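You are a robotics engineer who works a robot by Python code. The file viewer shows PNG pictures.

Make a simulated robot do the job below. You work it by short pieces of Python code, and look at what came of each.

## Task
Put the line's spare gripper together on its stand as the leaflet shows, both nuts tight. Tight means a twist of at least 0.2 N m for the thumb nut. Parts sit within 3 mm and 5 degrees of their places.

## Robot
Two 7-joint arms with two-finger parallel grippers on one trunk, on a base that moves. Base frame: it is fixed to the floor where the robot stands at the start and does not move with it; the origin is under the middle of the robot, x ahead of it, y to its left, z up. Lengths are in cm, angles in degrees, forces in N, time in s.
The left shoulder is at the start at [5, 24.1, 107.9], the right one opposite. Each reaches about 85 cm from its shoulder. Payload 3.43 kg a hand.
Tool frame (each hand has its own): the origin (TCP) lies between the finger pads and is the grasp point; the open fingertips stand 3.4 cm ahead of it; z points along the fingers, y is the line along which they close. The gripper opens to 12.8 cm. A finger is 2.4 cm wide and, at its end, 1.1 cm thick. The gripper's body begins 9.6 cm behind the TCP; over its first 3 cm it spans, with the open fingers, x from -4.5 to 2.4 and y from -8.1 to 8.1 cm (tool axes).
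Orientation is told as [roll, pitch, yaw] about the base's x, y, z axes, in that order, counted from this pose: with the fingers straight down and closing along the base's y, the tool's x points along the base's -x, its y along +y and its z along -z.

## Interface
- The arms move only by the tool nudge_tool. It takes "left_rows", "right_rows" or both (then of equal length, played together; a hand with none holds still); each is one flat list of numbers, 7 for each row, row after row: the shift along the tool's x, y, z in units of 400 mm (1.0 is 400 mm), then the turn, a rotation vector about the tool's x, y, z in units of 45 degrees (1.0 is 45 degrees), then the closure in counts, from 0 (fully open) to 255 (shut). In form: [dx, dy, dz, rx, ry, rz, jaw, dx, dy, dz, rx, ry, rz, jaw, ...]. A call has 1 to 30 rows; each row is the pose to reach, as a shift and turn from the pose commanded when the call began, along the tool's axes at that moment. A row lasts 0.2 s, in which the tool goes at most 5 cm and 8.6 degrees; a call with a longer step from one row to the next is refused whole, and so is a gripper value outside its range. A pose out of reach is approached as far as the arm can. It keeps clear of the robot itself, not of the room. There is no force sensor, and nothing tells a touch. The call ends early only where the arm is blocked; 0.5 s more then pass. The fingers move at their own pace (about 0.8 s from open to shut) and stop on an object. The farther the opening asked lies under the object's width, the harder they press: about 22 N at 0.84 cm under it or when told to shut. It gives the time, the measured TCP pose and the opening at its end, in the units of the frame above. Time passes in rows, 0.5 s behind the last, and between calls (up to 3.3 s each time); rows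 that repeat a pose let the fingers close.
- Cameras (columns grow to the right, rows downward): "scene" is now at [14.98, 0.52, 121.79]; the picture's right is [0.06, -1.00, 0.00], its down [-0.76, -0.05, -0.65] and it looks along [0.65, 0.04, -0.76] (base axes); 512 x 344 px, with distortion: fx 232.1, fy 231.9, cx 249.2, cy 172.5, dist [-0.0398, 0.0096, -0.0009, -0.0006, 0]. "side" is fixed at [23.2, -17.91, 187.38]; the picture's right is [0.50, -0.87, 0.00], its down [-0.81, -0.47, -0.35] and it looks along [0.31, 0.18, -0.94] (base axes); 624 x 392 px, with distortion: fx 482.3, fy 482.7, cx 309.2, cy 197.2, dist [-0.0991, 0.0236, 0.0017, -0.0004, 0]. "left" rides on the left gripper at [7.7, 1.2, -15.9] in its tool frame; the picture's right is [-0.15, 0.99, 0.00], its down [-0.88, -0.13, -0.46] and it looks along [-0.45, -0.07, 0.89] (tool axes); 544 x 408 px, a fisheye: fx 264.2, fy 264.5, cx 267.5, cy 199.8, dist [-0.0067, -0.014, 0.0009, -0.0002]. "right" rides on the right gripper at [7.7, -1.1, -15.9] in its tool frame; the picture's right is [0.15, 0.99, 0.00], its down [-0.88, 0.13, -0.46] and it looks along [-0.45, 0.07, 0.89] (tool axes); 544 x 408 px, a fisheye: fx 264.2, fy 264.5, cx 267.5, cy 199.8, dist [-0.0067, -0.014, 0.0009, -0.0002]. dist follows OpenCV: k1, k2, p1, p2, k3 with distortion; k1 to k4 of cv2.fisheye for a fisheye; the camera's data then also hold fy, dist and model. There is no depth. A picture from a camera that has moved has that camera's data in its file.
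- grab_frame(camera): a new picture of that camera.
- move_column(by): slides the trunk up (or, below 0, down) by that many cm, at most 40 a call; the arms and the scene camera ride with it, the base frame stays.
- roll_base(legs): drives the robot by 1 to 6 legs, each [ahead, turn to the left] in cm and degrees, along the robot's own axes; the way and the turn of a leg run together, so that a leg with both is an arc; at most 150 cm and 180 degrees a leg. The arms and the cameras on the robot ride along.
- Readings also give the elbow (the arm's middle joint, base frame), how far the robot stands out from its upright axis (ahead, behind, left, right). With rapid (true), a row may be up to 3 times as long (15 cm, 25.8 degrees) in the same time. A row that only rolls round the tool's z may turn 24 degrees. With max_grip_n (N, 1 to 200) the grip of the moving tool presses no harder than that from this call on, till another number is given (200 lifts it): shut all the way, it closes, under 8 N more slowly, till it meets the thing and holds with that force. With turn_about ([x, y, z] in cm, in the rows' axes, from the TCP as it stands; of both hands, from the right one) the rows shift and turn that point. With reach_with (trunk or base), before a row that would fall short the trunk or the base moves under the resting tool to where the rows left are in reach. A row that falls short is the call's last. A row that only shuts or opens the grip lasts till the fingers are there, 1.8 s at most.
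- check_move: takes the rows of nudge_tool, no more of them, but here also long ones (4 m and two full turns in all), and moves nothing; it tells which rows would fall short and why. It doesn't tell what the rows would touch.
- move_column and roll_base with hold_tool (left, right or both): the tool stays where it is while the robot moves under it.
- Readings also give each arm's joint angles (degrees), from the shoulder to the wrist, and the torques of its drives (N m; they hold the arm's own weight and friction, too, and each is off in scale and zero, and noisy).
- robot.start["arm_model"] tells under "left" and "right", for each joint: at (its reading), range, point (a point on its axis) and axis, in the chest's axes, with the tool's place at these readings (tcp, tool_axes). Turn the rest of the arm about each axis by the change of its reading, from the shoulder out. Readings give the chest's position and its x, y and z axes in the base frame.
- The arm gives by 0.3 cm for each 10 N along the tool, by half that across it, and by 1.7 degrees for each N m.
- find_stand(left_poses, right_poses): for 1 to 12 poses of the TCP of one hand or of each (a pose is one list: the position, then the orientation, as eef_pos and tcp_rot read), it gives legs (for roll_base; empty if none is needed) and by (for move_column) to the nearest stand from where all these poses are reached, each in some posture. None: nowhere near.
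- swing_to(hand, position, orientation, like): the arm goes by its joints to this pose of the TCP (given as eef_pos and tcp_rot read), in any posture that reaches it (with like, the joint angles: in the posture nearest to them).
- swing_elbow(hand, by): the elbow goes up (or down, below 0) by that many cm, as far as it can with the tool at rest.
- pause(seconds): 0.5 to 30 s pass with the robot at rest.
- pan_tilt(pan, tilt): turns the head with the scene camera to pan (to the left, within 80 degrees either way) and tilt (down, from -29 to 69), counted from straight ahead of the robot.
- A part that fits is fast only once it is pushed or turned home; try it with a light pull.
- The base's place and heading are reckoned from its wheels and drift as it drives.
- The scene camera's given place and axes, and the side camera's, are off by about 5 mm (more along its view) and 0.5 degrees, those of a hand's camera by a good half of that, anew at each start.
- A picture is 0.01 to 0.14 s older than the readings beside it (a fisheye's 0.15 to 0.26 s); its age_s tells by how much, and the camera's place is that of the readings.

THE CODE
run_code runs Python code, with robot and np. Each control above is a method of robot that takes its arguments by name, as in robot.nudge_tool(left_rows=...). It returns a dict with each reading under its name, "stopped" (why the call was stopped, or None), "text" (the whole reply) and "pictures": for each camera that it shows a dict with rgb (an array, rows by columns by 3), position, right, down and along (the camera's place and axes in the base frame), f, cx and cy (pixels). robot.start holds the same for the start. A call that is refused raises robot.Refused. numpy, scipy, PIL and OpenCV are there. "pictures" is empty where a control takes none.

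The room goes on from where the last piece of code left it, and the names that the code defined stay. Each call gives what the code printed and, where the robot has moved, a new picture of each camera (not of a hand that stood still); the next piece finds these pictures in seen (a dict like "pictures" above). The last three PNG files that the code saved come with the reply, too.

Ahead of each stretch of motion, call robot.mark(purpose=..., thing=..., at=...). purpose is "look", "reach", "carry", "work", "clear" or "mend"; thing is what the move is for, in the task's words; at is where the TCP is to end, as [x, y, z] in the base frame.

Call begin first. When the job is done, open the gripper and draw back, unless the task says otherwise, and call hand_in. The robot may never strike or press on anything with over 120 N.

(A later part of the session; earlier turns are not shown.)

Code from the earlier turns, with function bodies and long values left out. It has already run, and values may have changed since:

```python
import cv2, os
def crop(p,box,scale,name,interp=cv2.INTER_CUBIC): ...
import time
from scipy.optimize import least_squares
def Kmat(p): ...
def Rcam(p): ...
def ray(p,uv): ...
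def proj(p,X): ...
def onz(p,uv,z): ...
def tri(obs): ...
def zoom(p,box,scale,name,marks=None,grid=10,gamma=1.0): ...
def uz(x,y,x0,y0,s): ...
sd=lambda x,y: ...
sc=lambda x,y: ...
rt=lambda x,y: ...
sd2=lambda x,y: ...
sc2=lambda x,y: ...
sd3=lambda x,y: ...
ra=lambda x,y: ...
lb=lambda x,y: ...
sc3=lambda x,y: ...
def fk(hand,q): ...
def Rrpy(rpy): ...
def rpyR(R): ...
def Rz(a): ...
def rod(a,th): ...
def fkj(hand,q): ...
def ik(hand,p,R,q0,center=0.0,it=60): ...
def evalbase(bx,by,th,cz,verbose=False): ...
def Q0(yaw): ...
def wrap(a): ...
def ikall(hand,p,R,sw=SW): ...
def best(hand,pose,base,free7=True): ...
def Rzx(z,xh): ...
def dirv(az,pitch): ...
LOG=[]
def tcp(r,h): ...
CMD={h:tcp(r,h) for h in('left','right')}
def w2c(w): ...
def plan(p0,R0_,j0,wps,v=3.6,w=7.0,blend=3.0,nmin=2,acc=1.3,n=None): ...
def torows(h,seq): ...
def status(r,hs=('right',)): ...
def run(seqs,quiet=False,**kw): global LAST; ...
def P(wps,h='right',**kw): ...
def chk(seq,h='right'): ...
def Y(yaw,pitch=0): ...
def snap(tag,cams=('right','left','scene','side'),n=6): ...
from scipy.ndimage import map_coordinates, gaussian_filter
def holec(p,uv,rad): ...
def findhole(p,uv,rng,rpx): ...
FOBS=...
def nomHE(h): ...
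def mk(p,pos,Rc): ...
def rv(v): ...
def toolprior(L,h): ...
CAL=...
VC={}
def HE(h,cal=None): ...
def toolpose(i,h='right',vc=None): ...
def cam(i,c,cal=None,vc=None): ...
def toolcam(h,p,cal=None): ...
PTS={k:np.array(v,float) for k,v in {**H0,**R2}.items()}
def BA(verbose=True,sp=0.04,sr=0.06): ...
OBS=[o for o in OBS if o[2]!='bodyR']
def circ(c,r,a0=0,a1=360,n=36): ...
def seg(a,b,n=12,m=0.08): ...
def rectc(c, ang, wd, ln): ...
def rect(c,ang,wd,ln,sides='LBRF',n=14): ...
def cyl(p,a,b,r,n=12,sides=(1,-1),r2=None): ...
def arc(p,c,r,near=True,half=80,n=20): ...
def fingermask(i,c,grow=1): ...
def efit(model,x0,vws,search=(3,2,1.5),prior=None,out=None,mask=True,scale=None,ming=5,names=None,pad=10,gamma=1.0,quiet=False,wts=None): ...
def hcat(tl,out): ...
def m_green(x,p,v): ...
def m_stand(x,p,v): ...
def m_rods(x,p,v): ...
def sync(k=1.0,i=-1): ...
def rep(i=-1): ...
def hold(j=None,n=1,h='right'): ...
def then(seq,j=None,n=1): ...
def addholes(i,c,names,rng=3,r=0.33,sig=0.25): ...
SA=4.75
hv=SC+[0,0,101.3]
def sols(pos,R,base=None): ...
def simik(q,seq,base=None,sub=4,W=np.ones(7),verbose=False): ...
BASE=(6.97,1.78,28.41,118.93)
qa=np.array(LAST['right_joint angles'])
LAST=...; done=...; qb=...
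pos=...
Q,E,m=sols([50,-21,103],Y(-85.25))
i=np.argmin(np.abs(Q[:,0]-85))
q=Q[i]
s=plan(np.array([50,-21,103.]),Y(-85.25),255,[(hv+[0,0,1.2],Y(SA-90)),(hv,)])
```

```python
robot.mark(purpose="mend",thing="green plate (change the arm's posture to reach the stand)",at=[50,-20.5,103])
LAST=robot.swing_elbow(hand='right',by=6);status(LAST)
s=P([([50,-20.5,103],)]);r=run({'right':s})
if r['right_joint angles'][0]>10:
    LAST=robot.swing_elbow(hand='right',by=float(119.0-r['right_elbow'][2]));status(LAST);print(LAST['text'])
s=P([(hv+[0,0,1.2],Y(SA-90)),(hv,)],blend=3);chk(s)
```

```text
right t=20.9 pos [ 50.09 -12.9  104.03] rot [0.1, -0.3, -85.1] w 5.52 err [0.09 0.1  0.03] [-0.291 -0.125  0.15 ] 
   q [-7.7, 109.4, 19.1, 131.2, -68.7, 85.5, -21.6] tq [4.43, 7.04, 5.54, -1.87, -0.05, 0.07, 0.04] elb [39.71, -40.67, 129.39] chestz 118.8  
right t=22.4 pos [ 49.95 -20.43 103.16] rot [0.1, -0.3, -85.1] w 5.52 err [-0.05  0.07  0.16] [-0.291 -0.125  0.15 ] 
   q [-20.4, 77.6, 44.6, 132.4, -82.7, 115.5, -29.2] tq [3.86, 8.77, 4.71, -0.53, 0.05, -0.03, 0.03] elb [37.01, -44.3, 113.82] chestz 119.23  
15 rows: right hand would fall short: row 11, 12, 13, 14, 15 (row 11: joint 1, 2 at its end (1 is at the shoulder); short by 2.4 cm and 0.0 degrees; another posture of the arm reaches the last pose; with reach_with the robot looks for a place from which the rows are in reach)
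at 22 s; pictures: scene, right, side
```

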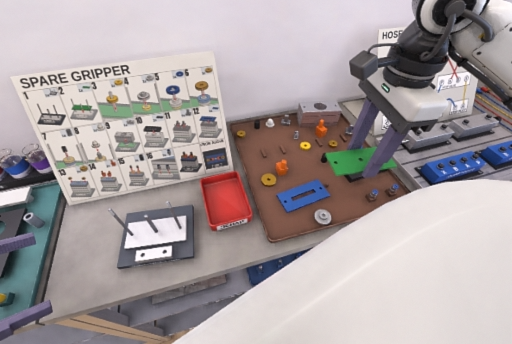

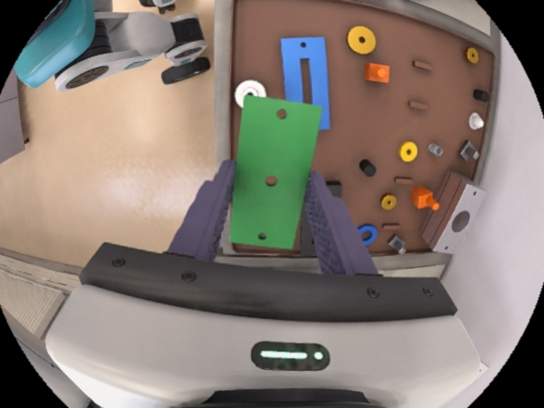

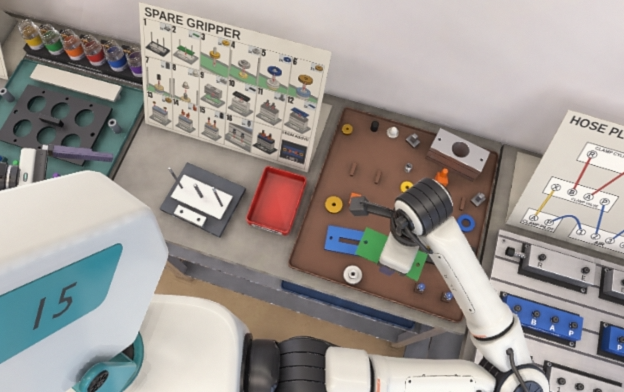

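```python
for name,w in {'low96':[([49,-12,96],),([48,2,96.5],),([47,7,101.5],),(hv+[0,0,1.2],Y(SA-90)),(hv,)],
 'low95':[([50,-17,95],),([48,0,95],),([47,7,101.5],),(hv+[0,0,1.2],Y(SA-90)),(hv,)],
 'low98':[([50,-14,98],),([48,2,99],),(hv+[0,-8,1.2],Y(SA-90)),(hv+[0,0,1.2],Y(SA-90)),(hv,)],
 'fwd':[([54,-16,96],),([52,0,97],),([48,7,101.5],),(hv+[0,0,1.2],Y(SA-90)),(hv,)]}.items():
    s=P(w);print(name,end=' ');chk(s);print('   sim',simik(LAST['right_joint angles'],s)[-1][0].round(0))
```

```text
low96 16 rows: right hand would fall short: row 12, 13, 14, 15, 16 (row 12: joint 1, 2 at its end (1 is at the shoulder); short by 2.3 cm and 0.0 degrees; another posture of the arm reaches the last pose; with reach_with the robot looks for a place from which the rows are in reach)
   sim [-66. 147.  77.  97. -71.  80.  12.]
low95 17 rows: right hand would fall short: row 13, 14, 15, 16, 17 (row 13: joint 1, 2 at its end (1 is at the shoulder); short by 2.3 cm and 0.0 degrees; another posture of the arm reaches the last pose; with reach_with the robot looks for a place from which the rows are in reach)
   sim [-66. 147.  77.  97. -71.  80.  12.]
low98 15 rows: right hand would fall short: row 11, 12, 13, 14, 15 (row 11: joint 1, 2 at its end (1 is at the shoulder); short by 2.2 cm and 0.0 degrees; another posture of the arm reaches the last pose; with reach_with the robot looks for a place from which the rows are in reach)
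   sim [-66. 147.  77.  97. -71.  80.  12.]
fwd 17 rows: right hand would fall short: row 13, 14, 15, 16, 17 (row 13: joint 1, 2 at its end (1 is at the shoulder); short by 2.4 cm and 0.0 degrees; another posture of the arm reaches the last pose; with reach_with the robot looks for a place from which the rows are in reach)
   sim [-66. 147.  77.  97. -71.  80.  12.]
at 22 s; pictures: scene, side
```

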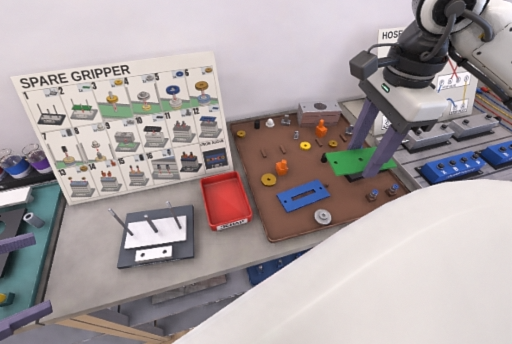

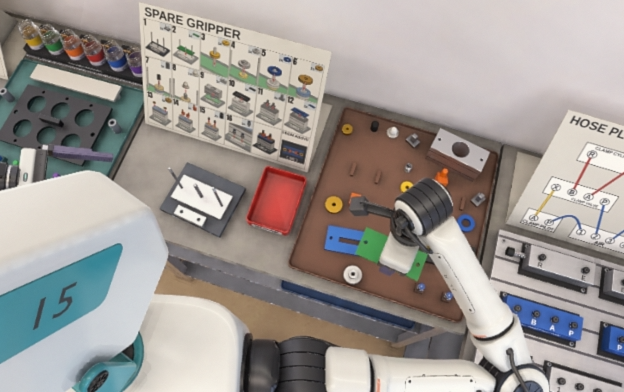

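```python
def nearest(q,pos,R,base=None):
    bx,by,th,cz=base or BASE
    Q,E,m=ikall('right',Rz(-th)@(np.array(pos)-[bx,by,cz]),Rz(-th)@R,np.radians(np.arange(-180,180,1.)))
    E=E@Rz(th).T+[bx,by,cz];ok=m>-0.6;Q,E=Q[ok],E[ok];dd=np.linalg.norm(Q-q,axis=1);i=np.argmin(dd);return Q[i],E[i],dd[i]
# test the hypothesis "closest posture to the one at the start of the call / of each row"
tests=[([-7.7,109.4,19.1,131.2,-68.7,85.5,-21.6],[50,-13,104],Y(-85.25),[([50,-20.5,103],)],[-20.4,77.6,44.6,132.4,-82.7,115.5,-29.2]),
([-66.2,146.6,83.0,101.3,-69.5,92.2,-2.2],[51,11.2,107.7],Y(-82.3),[([50,-13,104],Y(-85.25))],[-37.1,99.,53.3,131.3,-74.1,97.1,-17.7])]
for q0,p0,R0_,w,qr in tests:
    s=plan(np.array(p0,float),R0_,255,w);q=np.array(q0)
    for p,R,j in s: q,e,_=nearest(q,p,R)
    print('per row',q.round(0),'one shot',nearest(np.array(q0),s[-1][0],s[-1][1])[0].round(0),'real',qr)
for z in (95,):
  for y in (-20,-16,-12,-8):
    Q,E,m=sols([50,y,z],Y(-85.25));ok=(Q[:,1]<90)&(Q[:,0]<125)&(Q[:,2]<100)
    print(y,z,[(int(q[0]),int(q[1]),int(q[2]),int(q[5]),int(e[2])) for q,e in zip(Q[ok],E[ok])])
```

```text
per row [-22.  78.  46. 132. -82. 115. -30.] one shot [-22.  78.  46. 132. -82. 115. -30.] real [-20.4, 77.6, 44.6, 132.4, -82.7, 115.5, -29.2]
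per row [-63.  97.  81. 131. -75. 101. -17.] one shot [-63.  97.  81. 131. -75. 101. -17.] real [-37.1, 99.0, 53.3, 131.3, -74.1, 97.1, -17.7]
-20 95 [(-59, 78, 61, 95, 115), (-45, 76, 49, 99, 114), (-35, 74, 41, 102, 112), (-27, 71, 36, 106, 110), (-21, 68, 32, 110, 108), (-17, 65, 29, 113, 106)]
-16 95 [(-37, 87, 37, 91, 117), (-15, 84, 17, 95, 115), (-8, 80, 12, 99, 114), (-4, 76, 10, 102, 112), (-2, 73, 9, 106, 110), (0, 69, 9, 110, 108), (1, 66, 9, 113, 106)]
-12 95 [(102, 82, -103, 87, 119), (73, 82, -73, 91, 117), (51, 80, -49, 95, 115), (37, 78, -34, 99, 114), (30, 74, -25, 102, 112), (25, 71, -19, 106, 110), (22, 68, -14, 110, 108), (20, 64, -11, 113, 106)]
-8 95 [(118, 71, -122, 80, 123), (107, 73, -110, 84, 121), (95, 73, -96, 87, 119), (82, 73, -82, 91, 117), (70, 72, -68, 95, 115), (59, 71, -57, 98, 114), (51, 69, -47, 102, 112), (44, 66, -39, 106, 110), (39, 63, -33, 110, 108), (35, 60, -28, 113, 106)]
at 22 s; pictures: none, as the robot has not moved
```

```python
def simrow(q,seq,base=None,sub=2):
    q=np.array(q,float);o=[];prev=None
    for p,R,j in seq:
        if prev is not None and sub==2: q,e,dd=nearest(q,(p+prev)/2,R,base)
        q,e,dd=nearest(q,p,R,base);o.append((q,e,dd));prev=p
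    return o
Rr=Y(-85.25)
for z in (95,93,91.5):
    Q,E,m=sols([50,-19,z],Rr);ok=(Q[:,1]<90)&(Q[:,0]<60);i=np.argmin(np.where(ok,E[:,2],999));q=Q[i]
    s=plan(np.array([50,-19,z]),Rr,255,[([50,-8,z],),([48,5,101.5],),(hv+[0,0,1.2],)])
    print(z,q.round(0),E[i].round(0));print([tuple(o[0][[0,1,2,5]].round(0).astype(int).tolist()) for o in simrow(q,s)]);print(simik(q,s)[-1][0].round(0))
Q,E,m=sols([50,-14,103],Rr)
for ez in (132,136,140):
    i=np.argmin(np.abs(E[:,2]-ez)+(Q[:,1]<90)*99);q=Q[i];s=plan(np.array([50,-14,103.]),Rr,255,[([50,-19.5,103],)])
    print(q.round(0),[tuple(o[0][[0,1,2,5]].round(0).astype(int).tolist()) for o in simrow(q,s)])
```

```text
95 [ -13.   66.   25.  135. -101.  114.  -32.] [ 36. -43. 107.]
[(-9, 68, 19, 112), (4, 70, 4, 110), (21, 63, -12, 115), (35, 60, -26, 115), (48, 56, -38, 115), (58, 52, -47, 115), (66, 46, -53, 115), (71, 41, -57, 115), (74, 34, -59, 115), (76, 28, -62, 115), (78, 21, -63, 114), (79, 15, -65, 114), (80, 11, -65, 113), (81, 9, -66, 113)]
[ 81.   9. -66.  91. -99. 113.  12.]
93 [ -15.   63.   23.  134. -105.  112.  -34.] [ 35. -43. 106.]
[(-11, 65, 18, 111), (0, 66, 6, 110), (15, 61, -8, 115), (27, 58, -22, 115), (39, 56, -33, 115), (50, 53, -42, 115), (60, 49, -49, 115), (67, 44, -54, 115), (72, 39, -58, 115), (75, 33, -60, 115), (76, 27, -62, 115), (78, 21, -63, 114), (79, 15, -65, 114), (80, 11, -65, 113), (81, 9, -66, 113)]
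[ 81.   9. -66.  91. -99. 113.  12.]
91.5 [ -14.   58.   21.  134. -110.  114.  -36.] [ 34. -42. 103.]
[(-10, 59, 17, 114), (-1, 59, 7, 115), (12, 58, -7, 115), (24, 56, -20, 115), (35, 54, -31, 116), (47, 52, -40, 115), (58, 49, -48, 115), (66, 44, -54, 115), (72, 39, -58, 115), (75, 33, -60, 115), (76, 27, -62, 115), (78, 21, -63, 114), (79, 15, -65, 114), (80, 11, -65, 113), (81, 9, -66, 113)]
[ 81.   9. -66.  91. -99. 113.  12.]
[  1. 116.   4. 132. -67.  77. -26.] [(5, 115, 0, 77), (14, 115, -9, 78), (21, 117, -17, 77), (24, 118, -21, 77)]
[  2. 123.   0. 132. -63.  70. -30.] [(5, 123, -3, 71), (11, 122, -10, 71), (17, 123, -17, 71), (20, 124, -20, 71)]
[  1. 134.  -5. 132. -55.  60. -36.] [(3, 133, -7, 61), (8, 132, -12, 63), (12, 133, -18, 63), (14, 133, -21, 63)]
at 22 s; pictures: none, as the robot has not moved
```

```python
robot.mark(purpose="mend",thing="green plate (change the arm's posture to reach the stand)",at=[50,-19,93.5])
r=run({'right':P([([50,-19,93.5],)])})
if r['right_joint angles'][1]<90:
    LAST=robot.swing_elbow(hand='right',by=float(105.5-r['right_elbow'][2]));status(LAST)
for name,w in {'a':[([50,-6,93.5],),([48,4,101.5],),(hv+[0,0,1.2],Y(SA-90)),(hv,)],'b':[([50,-10,93.5],),([48,4,101.5],),(hv+[0,0,1.2],Y(SA-90)),(hv,)]}.items():
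    s=P(w);print(name,end=' ');chk(s)
```

```text
right t=23.8 pos [ 50.04 -19.13  93.58] rot [0.1, -0.2, -85.1] w 5.52 err [ 0.04 -0.13  0.08] [-0.191 -0.116  0.15 ] 
   q [-30.4, 74.6, 33.9, 134.6, -97.9, 101.3, -31.0] tq [2.88, 7.06, 5.36, 0.09, -0.08, -0.07, -0.02] elb [35.3, -44.55, 111.72] chestz 118.69  
right t=24.8 pos [ 50.04 -19.14  93.58] rot [0.1, -0.3, -85.1] w 5.52 err [ 0.04 -0.14  0.08] [-0.291 -0.125  0.15 ] 
   q [-14.9, 64.5, 24.1, 134.5, -103.4, 112.4, -33.3] tq [2.94, 8.41, 4.58, 0.84, -0.05, -0.1, 0.05] elb [34.97, -42.48, 106.21] chestz 118.78  
a 15 rows: every row is in reach
b 15 rows: every row is in reach
at 25 s; pictures: scene, right, side
```

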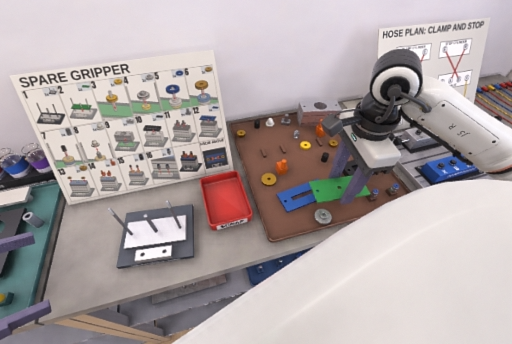

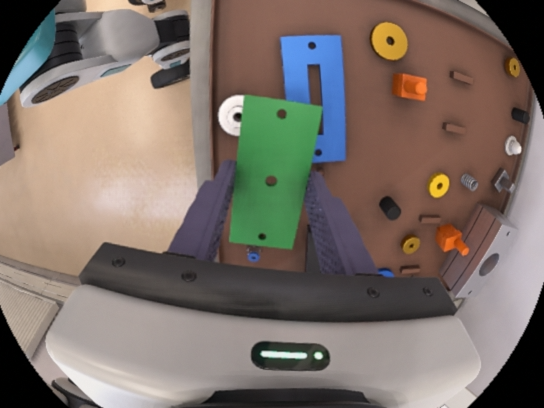

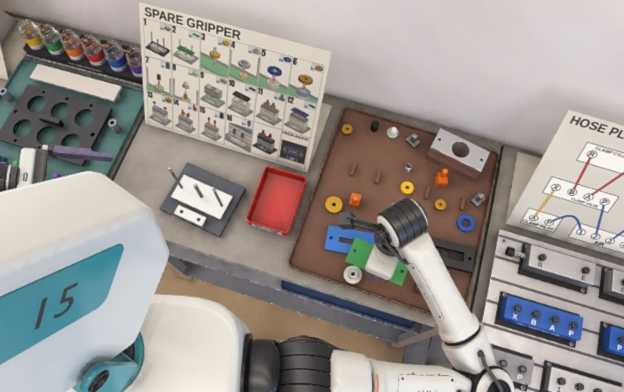

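```python
d=snap('over tray low')
robot.mark(purpose="carry",thing="green plate (step 2)",at=list(hv))
s=P([([50,-6,93.5],),([48,4,101.5],),(hv+[0,0,1.2],Y(SA-90)),(hv,)])
r=run({'right':then(s,n=2)});d=snap('green over rods');rep()
zoom(d['right'],(180,60,380,290),5,'a.png');zoom(d['left'],(200,0,360,190),6,'b.png')
```

```text
log 5 over tray low
right t=28.7 pos [ 45.11  21.93 101.21] rot [0.1, 0.0, -85.2] w 5.52 err [ 0.165 -0.27  -0.09 ] [ 0.008 -0.1    0.05 ] 
   q [91.5, 13.0, -80.8, 92.2, -88.2, 99.5, 13.1] tq [11.14, -0.02, 6.85, -0.7, 0.01, 0.02, -0.02] elb [52.35, -7.03, 120.07] chestz 118.73  
log 6 green over rods
tool [ 45.062  21.959 101.261] [  0.049   0.054 -85.212] minus cmd [ 0.117 -0.241 -0.039] [ 0.058 -0.045  0.038]
at 29 s; pictures: scene, right, side, a.png, b.png
```

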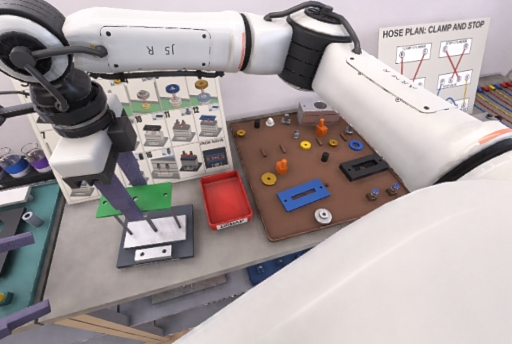

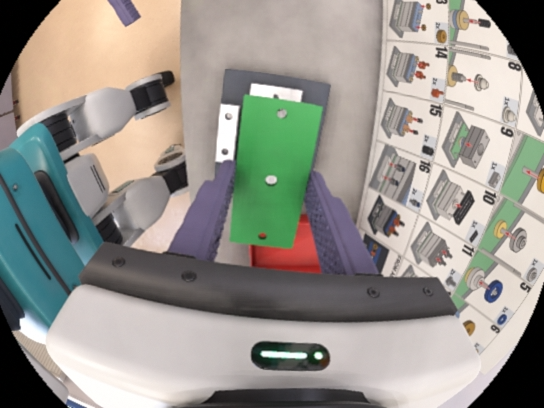

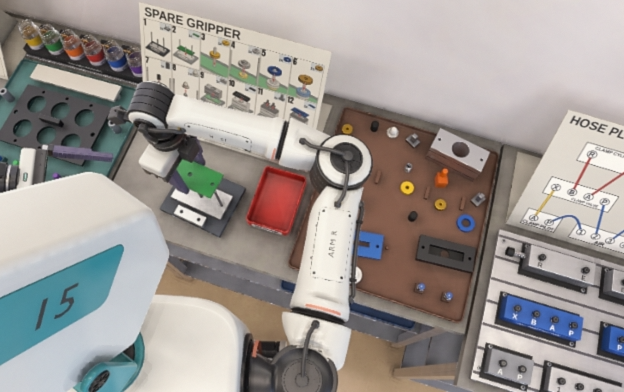

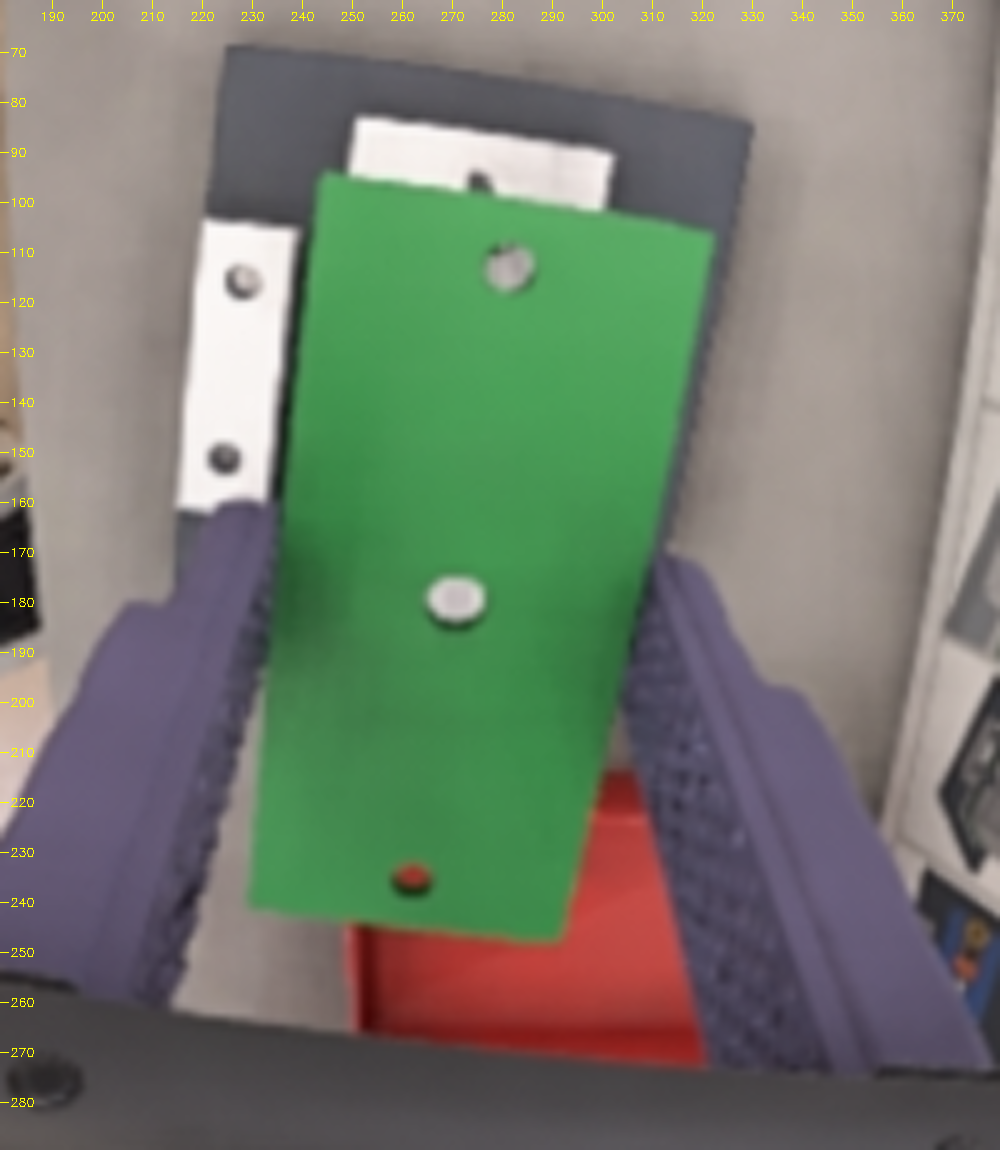

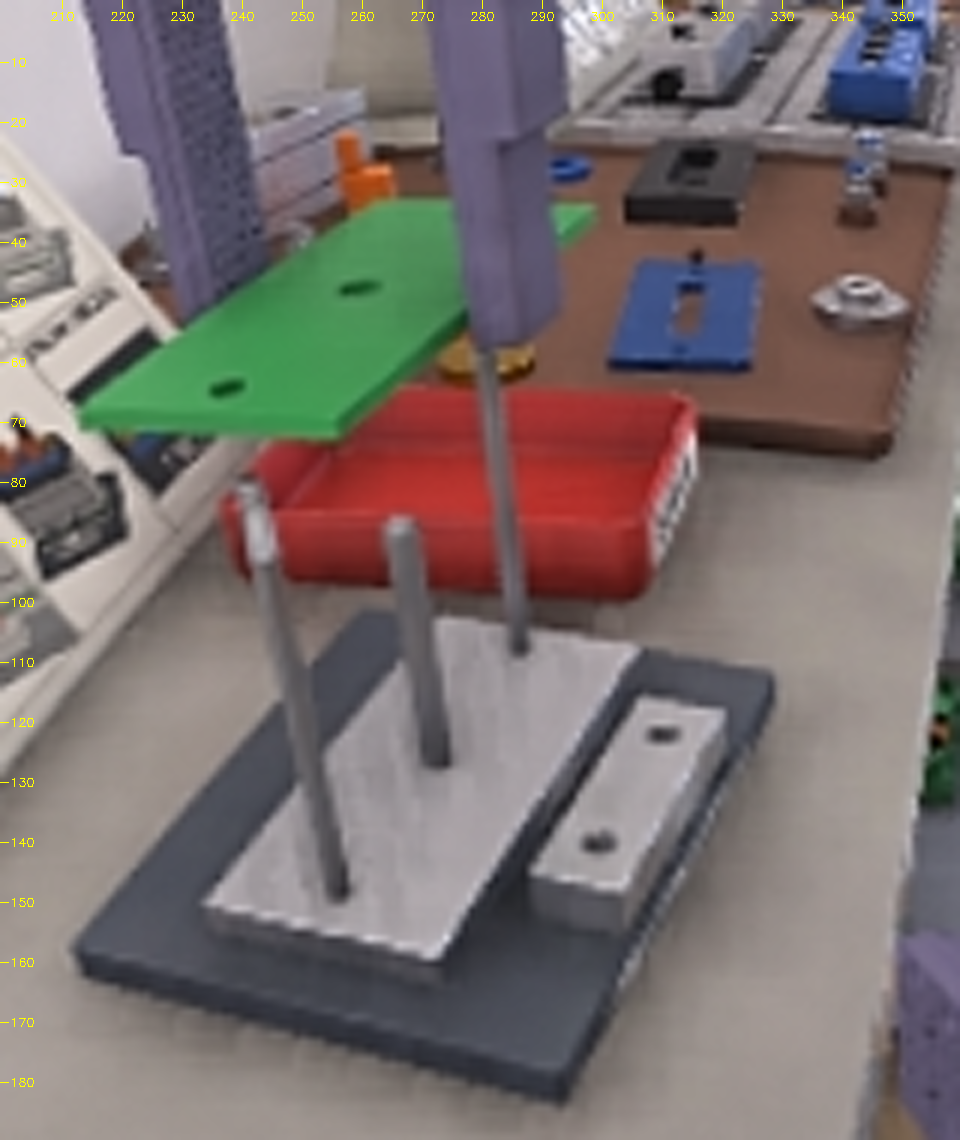

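```python
addholes(4,'right',['portL','portR'],rng=4)
addholes(4,'right',['blueL'],rng=4)
addholes(5,'right',['blueL','gold','yellow','nut2','nut1'],rng=4)
addholes(6,'right',['portL','portR'],rng=4)
addholes(6,'scene',['portL','portR','gold','blueL','blueR','piston','yellow','blackL'],rng=2)
addholes(6,'left',['portL','portR'],rng=2)
a=zoom(LOG[4]['right'],(180,0,290,110),6,None);b=zoom(LOG[6]['right'],(210,90,310,170),8,None);hcat([a,b],'a.png')
zoom(LOG[5]['right'],(200,0,544,300),4,'b.png',grid=20)
```

```text
4 right portL [-1.2   0.19] 180
4 right portR [-1.64  0.49] 174
4 right blueL [-1.07  0.15] 102
5 right blueL [-0.36  1.58] 183
5 right gold [-0.03  1.41] 173
5 right yellow [-0.48  1.27] 163
5 right nut2 [-0.28  1.73] 102
5 right nut1 [-0.22  1.06] 85
6 right portL [-1.03 -0.33] 140
6 right portR [-0.68 -0.79] 166
6 scene portL [ 0.46 -0.31] 180
6 scene portR [ 0.51 -0.16] 176
6 scene gold [ 0.15 -0.15] 104
6 scene blueL [ 0.32 -0.3 ] 72
6 scene blueR [ 0.87 -0.9 ] 63
6 scene piston [ 0.31 -0.13] 151
6 scene yellow [ 0.3  -0.03] 102
6 scene blackL [0.36 0.02] 39
6 left portL [ 0.09 -0.13] 109
6 left portR [-0.08 -0.2 ] 122
at 29 s; pictures: a.png, b.png
```

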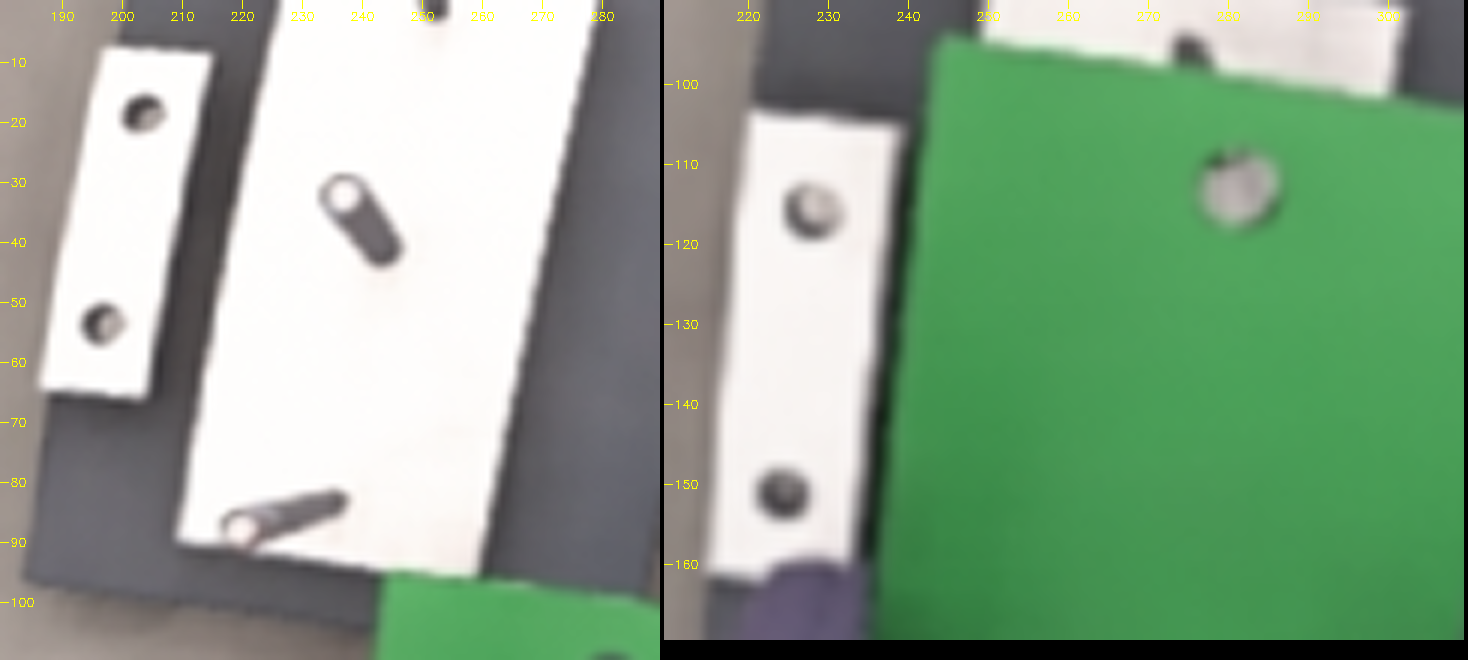

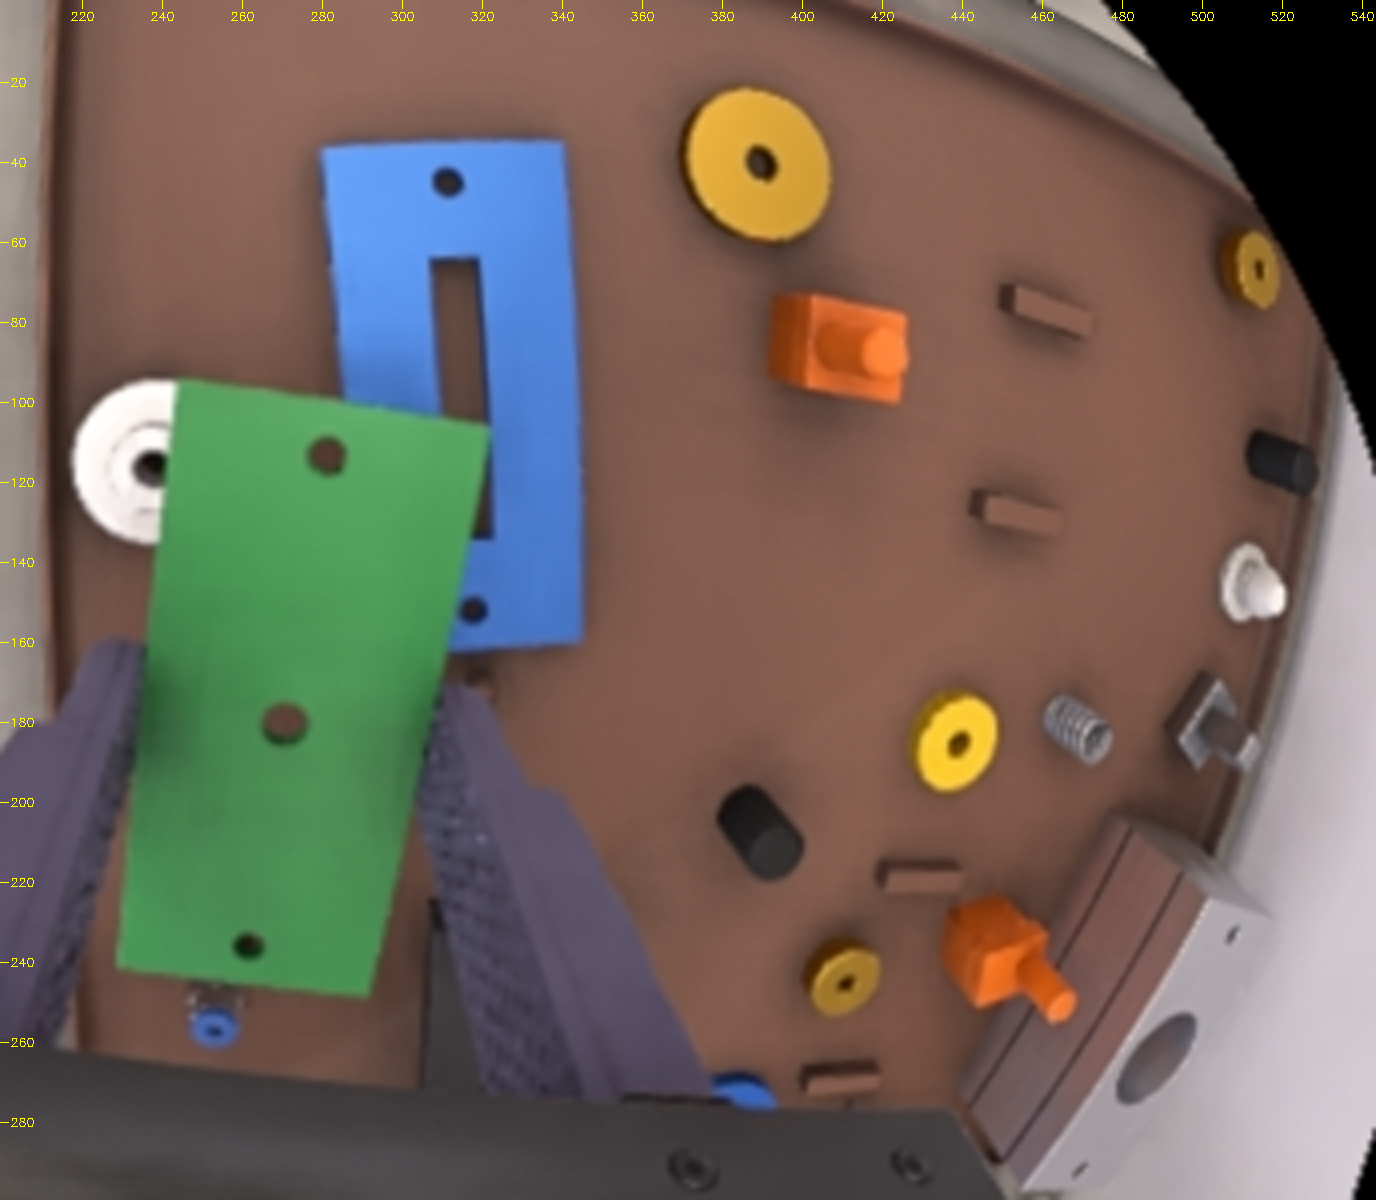

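```python
OBS=[o for o in OBS if not(o[0] in(4,6) and o[1]=='right' and o[2].startswith('port')) and o[:3]!=(6,'scene','blueR')]
OBS+=[(4,'right','portL',np.array([203.4,18.4]),.3),(4,'right','portR',np.array([196.6,53.4]),.3),(6,'right','portL',np.array([228.2,115.9]),.3),(6,'right','portR',np.array([224.4,151.2]),.3),
(4,'right','rodC',np.array([237.1,31.9]),.3),(4,'right','rodR',np.array([220.1,87.6]),.3)]
# stand model
SN=['x','y','ang','zw','ww','lw','po','zp','wp','lp','zb','bf','bb','lb','sp','rr','rc','zr','zc','pp']
p6=cam(6,'right');print(onz(p6,uz(227,45,180,60,5),85.2),onz(p6,uz(752,125,180,60,5),85.2))
pl=cam(2,'left');p2=cam(2,'scene')
CAL['stand']=np.array([44.945,22.2,4.75,86.15,6.0,12.75,-5.07,86.54,2.2,7.2,85.15,-6.5,6.0,16.0,5.2,.29,.39,96.65,92.8,2.2])
def standcurves(x,p,parts='WPBRC',zmin=None):
    c=np.array([x[0],x[1],0]);R=Rz(x[2]);o=[]
    if 'W' in parts: o+=rect(c+[0,0,x[3]],x[2],x[4],x[5],n=20)
    if 'P' in parts: o+=rect(c+R@[x[6],0,x[7]],x[2],x[8],x[9],n=12)
    if 'H' in parts: o+=[circ(c+R@[x[6],s*x[19],x[7]],0.42,n=10) for s in(1,-1)]
    if 'B' in parts:
        k=rectc(c+R@[(x[11]+x[12])/2,0,x[10]],x[2],x[12]-x[11],x[13]);cen=np.mean(k,0)
        for i in range(4):
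            a,b=k[i],k[(i+1)%4];n=(a+b)/2-cen
            if (p['position']-(a+b)/2)@n<0: o.append(seg(a,b,18))     # only silhouette edges (side face hidden)
    z0=zmin or 87
    if 'R' in parts:
        for s in(1,-1):
            b=c+R@[0,s*x[14],0];v=p['position']-b-[0,0,92]
            if np.hypot(v[0],v[1])>0.3*v[2]: o+=cyl(p,b+[0,0,z0],b+[0,0,96.1],x[15],n=14)
    if 'C' in parts: o+=cyl(p,c+[0,0,z0],c+[0,0,92.2],x[16],n=8)
    return o
def edges(p,X,T,sr,m=None,ming=5):
    im=p['rgb'].astype(float);uv=proj(p,X);t=proj(p,X+T*0.01)-uv;t/=np.linalg.norm(t,axis=1)[:,None]+1e-12;nn=np.c_[-t[:,1],t[:,0]]
    s=np.arange(-sr-2,sr+2.01,0.125);pr=0
    for dt in(-0.6,0,0.6):
        q=uv[:,None]+nn[:,None]*s[None,:,None]+t[:,None]*dt
        pr=pr+np.stack([map_coordinates(im[...,k],[q[...,1],q[...,0]],order=1,mode='nearest') for k in range(3)],-1)/3
    g=np.linalg.norm(gaussian_filter(pr,(0,3.5,0),order=(0,1,0),mode='nearest'),axis=2)*8
    gw=g*np.exp(-0.5*(s/(sr*1.2))**2);gw[:,np.abs(s)>sr]=0
    pk=np.zeros_like(g,bool);pk[:,1:-1]=(g[:,1:-1]>=g[:,:-2])&(g[:,1:-1]>g[:,2:]);gw=gw*pk
    j=np.clip(gw.argmax(1),12,len(s)-13);ii=np.arange(len(j));a,b,c_=g[ii,j-1],g[ii,j],g[ii,j+1]
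    so=s[j]+np.clip(0.125*0.5*(a-c_)/np.minimum(a-2*b+c_,-1e-9),-.2,.2)
    lum=pr@[.3,.55,.15];con=(lum[ii,j+12]-lum[ii,j-12])/(lum[ii,j+12]+lum[ii,j-12]+1)
    H,W=im.shape[:2];oi=np.round(uv).astype(int)
    ok=(gw.max(1)>0)&(b>ming)&(oi[:,0]>3)&(oi[:,0]<W-4)&(oi[:,1]>3)&(oi[:,1]<H-4)
    if m is not None: ok&=m[np.clip(oi[:,1],0,H-1),np.clip(oi[:,0],0,W-1)]==0
    return uv+nn*so[:,None],nn,ok,np.clip(b/20,0.3,1),con
def hullmask(p,pts,m,grow=2):
    uv=proj(p,np.array(pts));t=np.zeros_like(m);cv2.fillConvexPoly(t,cv2.convexHull(np.round(uv*8).astype(np.int32)),1,shift=3)
    return m|cv2.dilate(t,np.ones((2*grow+1,2*grow+1),np.uint8))
def boxpts(c,ang,wd,ln,h): return [k+[0,0,dz] for k in rectc(c,ang,wd,ln) for dz in(0,-h)]
def heldbox(i,wd,ln,ztop,h):
    tp,tR=toolpose(i);return [tp+tR@[a*ln/2,b*wd/2,z] for a in(1,-1) for b in(1,-1) for z in(ztop,ztop+h)]
EV={(1,'left'):('WPBRC',[]),(1,'scene'):('WPBRC',[]),(2,'left'):('WPBRC',[]),(2,'scene'):('WPBRC',[]),(2,'side'):('WPBRC',[]),
(4,'right'):('WPBRC',[heldbox(4,5.6,12.6,3,.3)]),(4,'left'):('WPBRC',[]),(6,'right'):('WPB',[heldbox(6,5.6,12.6,3,.3)]),(6,'left'):('WPBRC',[heldbox(6,5.6,12.6,3,.3)]),(6,'scene'):('WPBRC',[heldbox(6,5.6,12.6,3,.3)])}
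CAL['bias']=np.zeros(4);CI={'right':0,'left':1,'scene':2,'side':3}
def viewmask(v,hulls):
    m=fingermask(*v,grow=2);p=cam(*v)
    for hp in hulls: m=hullmask(p,hp,m)
    return m
def BA(srs=(2,1.2),sp=0.05,sr_=0.07,show=()):
  for sr in srs:
    ED={}
    for v,(parts,hulls) in EV.items():
        p=cam(*v);cv=standcurves(CAL['stand'],p,parts);ED[v]=(p,)+edges(p,np.vstack([c[0] for c in cv]),np.vstack([c[1] for c in cv]),sr,viewmask(v,hulls))
    names=sorted({o[2] for o in OBS}); vs=sorted({(o[0],o[1]) for o in OBS}|set(EV));vs=[v for v in vs if v[1]!='side']
    ck=list(CAL.keys());st0=CAL['stand'].copy()
    x0=np.concatenate([CAL[k] for k in ck]+[PTS[n] for n in names]+[VC.get(v,np.zeros(6)) for v in vs])
    def un(x):
        j=0;cal={}
        for k in ck: cal[k]=x[j:j+len(CAL[k])];j+=len(CAL[k])
        pts={n:x[j+3*a:j+3*a+3] for a,n in enumerate(names)};j+=3*len(names)
        return cal,pts,{v:x[j+6*a:j+6*a+6] for a,v in enumerate(vs)}
    grp={}
    for o in OBS: grp.setdefault((o[0],o[1]),[]).append(o)
    def f(x,det=False):
        cal,pts,vc=un(x);res=[];D=[];cs={v:cam(*v,cal,vc) for v in set(grp)|set(ED)};st=cal['stand']
        for v,os_ in grp.items():
            e=proj(cs[v],np.array([pts[o[2]] for o in os_]))-np.array([o[3] for o in os_])
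            res.append((e/np.array([o[4] for o in os_])[:,None]).ravel())
            if det: D.append((v,'pts rms %.2f'%np.sqrt((e**2).mean()),{o[2]:ee.round(1).tolist() for o,ee in zip(os_,e) if np.abs(ee).max()>0.5}))
        for v,(p,o,nn,ok,w,con) in ED.items():
            X=np.vstack([c[0] for c in standcurves(st,p,EV[v][0])]);e=((proj(cs[v],X)-o)*nn).sum(1)-cal['bias'][CI[v[1]]]*con
            res.append((e*w/0.4)[ok])
            if det: D.append((v,'edge',int(ok.sum()),'%.2f'%(np.median(np.abs(e[ok]))*1.48)))
        for h,w,sx,sy,uv in FOBS:
            e=proj(toolcam(h,LOG[0][h],cal),[sx*cal['fhw'][0],sy*w/2,3.4])-uv;res.append(e/0.5)
        c=np.array([st[0],st[1],0]);R=Rz(st[2])
        for n,l in(('rodL',[0,st[14],st[17]]),('rodR',[0,-st[14],st[17]]),('rodC',[0,0,st[18]]),('portL',[st[6],st[19],st[7]]),('portR',[st[6],-st[19],st[7]])): res.append((pts[n]-c-R@l)/0.02)
        for h in('left','right'): res.append(cal[h]/[.3,.3,.3,.35,.35,.35])
        res+= [cal['scene']/[.5,.5,.8,.5,.5,.5],cal['side']/[.6,.6,1,.7,.7,.7],cal['odo']/[.3,.3,.4],(cal['fhw']-1.15)/0.1,(st-st0)/2,cal['bias']/1]
        for v in vs: res.append(vc[v]/[sp,sp,sp,sr_,sr_,sr_])
        return D if det else np.concatenate(res)
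    s=least_squares(f,x0,loss='soft_l1',f_scale=1.0,x_scale=0.1,max_nfev=12)
    cal,pts,vc=un(s.x);CAL.update(cal);PTS.update(pts);VC.update(vc)
  sd_=np.sqrt(np.diag(np.linalg.pinv(s.jac.T@s.jac)));scal,spts,_=un(sd_)
  print('cost',s.cost,'n',len(s.fun))
  for k in ck:
      if k!='stand': print(k,cal[k],'+-',scal[k])
  print({n:round(float(a),3) for n,a in zip(SN,cal['stand'])})
  print({n:pts[n].round(2).tolist() for n in names})
  for q in f(s.x,True): print(q)
  for v in vs: print(v,vc[v])
t0=time.time();BA(srs=(3,2,1.2));print(time.time()-t0)
def showstand(vs,out,sc=5):
    tl=[]
    for v in vs:
        p=cam(*v);cv=standcurves(CAL['stand'],p,'WPBRCH');uv=proj(p,np.vstack([c[0] for c in cv]));lo=np.floor(uv.min(0)-6).astype(int).clip(0);hi=np.ceil(uv.max(0)+6).astype(int)
        c=zoom(p,(*lo,*hi),sc,None,grid=0)
        for a in uv: cv2.circle(c,tuple(int(round(z)) for z in (a-lo+.5)*sc-.5),1,(255,0,0),-1)
        tl.append(c)
    hcat(tl,out)
showstand([(4,'right'),(6,'right'),(6,'left')],'a.png',4)
```

```text
[37.996 29.501 85.2  ] [50.51  30.483 85.2  ]
Traceback (most recent call last):
  File "code36", line 99, in <module>
    t0=time.time();BA(srs=(3,2,1.2));print(time.time()-t0)
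                   ~~^^^^^^^^^^^^^^^
  File "code36", line 89, in BA
    s=least_squares(f,x0,loss='soft_l1',f_scale=1.0,x_scale=0.1,max_nfev=12)
  File "code36", line 78, in f
    X=np.vstack([c[0] for c in standcurves(st,p,EV[v][0])]);e=((proj(cs[v],X)-o)*nn).sum(1)-cal['bias'][CI[v[1]]]*con
                                                                ~~~~~~~~~~~~~^~
ValueError: operands could not be broadcast together with shapes (150,2) (168,2)
at 29 s; pictures: none, as the robot has not moved
```

```python
CAL['stand'][11:14]=[-6.32,6.23,15.7]
STV=CAL['stand'].copy()
def standcurves(x,p,parts='WPBRC',zmin=None):
    c=np.array([x[0],x[1],0]);R=Rz(x[2]);o=[];c0=np.array([STV[0],STV[1],0]);Rv=Rz(STV[2])
    if 'W' in parts: o+=rect(c+[0,0,x[3]],x[2],x[4],x[5],n=20)
    if 'P' in parts: o+=rect(c+R@[x[6],0,x[7]],x[2],x[8],x[9],n=12)
    if 'H' in parts: o+=[circ(c+R@[x[6],s*x[19],x[7]],0.42,n=10) for s in(1,-1)]
    if 'B' in parts:
        k=rectc(c+R@[(x[11]+x[12])/2,0,x[10]],x[2],x[12]-x[11],x[13]);l=Rv.T@(p['position']-c0)
        for i,hid in enumerate((l[1]<9,l[0]<7.5,l[1]>-9,l[0]>-7.5)):
            if hid: o.append(seg(k[i],k[(i+1)%4],18))
    z0=zmin or 87
    if 'R' in parts:
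        for s in(1,-1):
            b=c+R@[0,s*x[14],0];v=p['position']-(c0+Rv@[0,s*5.2,92])
            if np.hypot(v[0],v[1])>0.3*v[2]: o+=cyl(p,b+[0,0,z0],b+[0,0,96.1],x[15],n=14)
    if 'C' in parts: o+=cyl(p,c+[0,0,z0],c+[0,0,92.2],x[16],n=8)
    return o
t0=time.time();BA(srs=(3,2,1.2));print(time.time()-t0)
def showstand(vs,out,sc=5):
    tl=[]
    for v in vs:
        p=cam(*v);cv=standcurves(CAL['stand'],p,'WPBRCH');uv=proj(p,np.vstack([c[0] for c in cv]));lo=np.floor(uv.min(0)-6).astype(int).clip(0);hi=np.ceil(uv.max(0)+6).astype(int)
        c=zoom(p,(*lo,*hi),sc,None,grid=0)
        for a in uv: cv2.circle(c,tuple(int(round(z)) for z in (a-lo+.5)*sc-.5),1,(255,0,0),-1)
        tl.append(c)
    hcat(tl,out)
showstand([(4,'right'),(6,'right'),(6,'left')],'a.png',4)
```

```text
cost 253.464139664192 n 2231
right [ 0.175 -0.134  0.157 -0.058  0.338 -0.223] +- [0.038 0.038 0.052 0.073 0.075 0.063]
left [ 0.311 -0.315  0.379 -0.099 -0.371 -0.239] +- [0.045 0.038 0.06  0.069 0.061 0.061]
scene [ 0.726 -0.207  0.05   0.375 -0.052  0.107] +- [0.073 0.084 0.069 0.089 0.073 0.067]
side [ 0.002  0.006  0.505 -0.023 -0.163 -0.262] +- [0.221 0.284 0.119 0.149 0.114 0.054]
odo [ 0.102  0.066 -0.231] +- [0.056 0.095 0.085]
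fhw [1.138] +- [0.016]
bias [0.247 0.301 0.215 0.315] +- [0.138 0.079 0.066 0.089]
{'x': 44.931, 'y': 22.174, 'ang': 4.769, 'zw': 86.13, 'ww': 5.943, 'lw': 12.736, 'po': -5.088, 'zp': 86.523, 'wp': 2.182, 'lp': 7.152, 'zb': 85.06, 'bf': -6.408, 'bb': 6.415, 'lb': 15.614, 'sp': 5.179, 'rr': 0.286, 'rc': 0.385, 'zr': 96.637, 'zc': 92.824, 'pp': 2.188}
{'blackL': [58.97, -26.14, 85.7], 'blackR': [61.55, -36.14, 85.8], 'blueL': [51.24, -7.54, 84.67], 'blueR': [54.54, -17.38, 84.68], 'bodyL': [82.22, -18.52, 90.13], 'gold': [58.35, -4.39, 84.83], 'greenC': [68.54, -7.01, 85.45], 'greenL': [67.6, -1.91, 85.45], 'greenR': [69.51, -12.12, 85.47], 'nut1': [76.61, 1.86, 85.41], 'nut2': [70.1, -25.47, 85.38], 'piston': [46.29, -15.54, 85.73], 'portL': [39.68, 23.94, 86.53], 'portR': [40.04, 19.58, 86.52], 'rodC': [44.93, 22.19, 92.82], 'rodL': [44.51, 27.33, 96.64], 'rodR': [45.37, 17.02, 96.63], 'yellow': [70.29, -17.07, 84.86]}
((0, 'right'), 'pts rms 0.16', {})
((0, 'left'), 'pts rms 0.11', {})
((0, 'scene'), 'pts rms 0.19', {'nut2': [0.0, -0.7]})
((0, 'side'), 'pts rms 0.13', {})
((1, 'right'), 'pts rms 0.07', {})
((1, 'left'), 'pts rms 0.32', {'rodL': [0.6, 1.0], 'rodR': [-0.5, 0.5]})
((1, 'scene'), 'pts rms 0.15', {'rodL': [0.3, 0.6]})
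((2, 'right'), 'pts rms 0.06', {})
((2, 'left'), 'pts rms 0.10', {})
((2, 'scene'), 'pts rms 0.11', {})
((2, 'side'), 'pts rms 0.06', {})
((3, 'right'), 'pts rms 0.04', {})
((4, 'right'), 'pts rms 0.17', {})
((5, 'right'), 'pts rms 0.11', {})
((6, 'scene'), 'pts rms 0.08', {})
((6, 'left'), 'pts rms 0.10', {})
((6, 'right'), 'pts rms 0.16', {})
((1, 'left'), 'edge', 214, '0.27')
((1, 'scene'), 'edge', 195, '0.15')
((2, 'left'), 'edge', 199, '0.16')
((2, 'scene'), 'edge', 195, '0.17')
((2, 'side'), 'edge', 203, '0.09')
((4, 'right'), 'edge', 126, '0.19')
((4, 'left'), 'edge', 197, '0.19')
((6, 'right'), 'edge', 86, '0.16')
((6, 'left'), 'edge', 194, '0.20')
((6, 'scene'), 'edge', 159, '0.16')
(0, 'left') [-0.004 -0.017 -0.027 -0.01   0.019 -0.02 ]
(0, 'right') [-0.002  0.013  0.004  0.007 -0.008  0.013]
(0, 'scene') [ 0.008  0.005  0.004  0.016 -0.005  0.003]
(1, 'left') [-0.035 -0.12   0.042 -0.028  0.022  0.007]
(1, 'right') [ 0.01  -0.057  0.004 -0.064 -0.014 -0.019]
(1, 'scene') [ 0.035 -0.037 -0.01  -0.031 -0.057 -0.021]
(2, 'left') [-0.028  0.026 -0.033  0.014  0.007 -0.002]
(2, 'right') [-0.012 -0.034  0.034 -0.017  0.001 -0.014]
(2, 'scene') [-0.005  0.023  0.006  0.023  0.02  -0.002]
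(3, 'right') [-0.047  0.098 -0.011  0.007  0.002 -0.007]
(4, 'left') [ 0.005 -0.005 -0.005  0.003  0.037  0.011]
(4, 'right') [ 0.061  0.033 -0.002  0.011 -0.037  0.008]
(5, 'right') [ 0.002  0.085 -0.031  0.034  0.012  0.004]
(6, 'left') [-0.001  0.023 -0.008  0.004  0.023 -0.012]
(6, 'right') [ 0.032 -0.135  0.049 -0.028 -0.025  0.009]
(6, 'scene') [-0.008  0.011  0.002  0.011  0.013  0.021]
26.34227204322815
at 29 s; pictures: a.png
```

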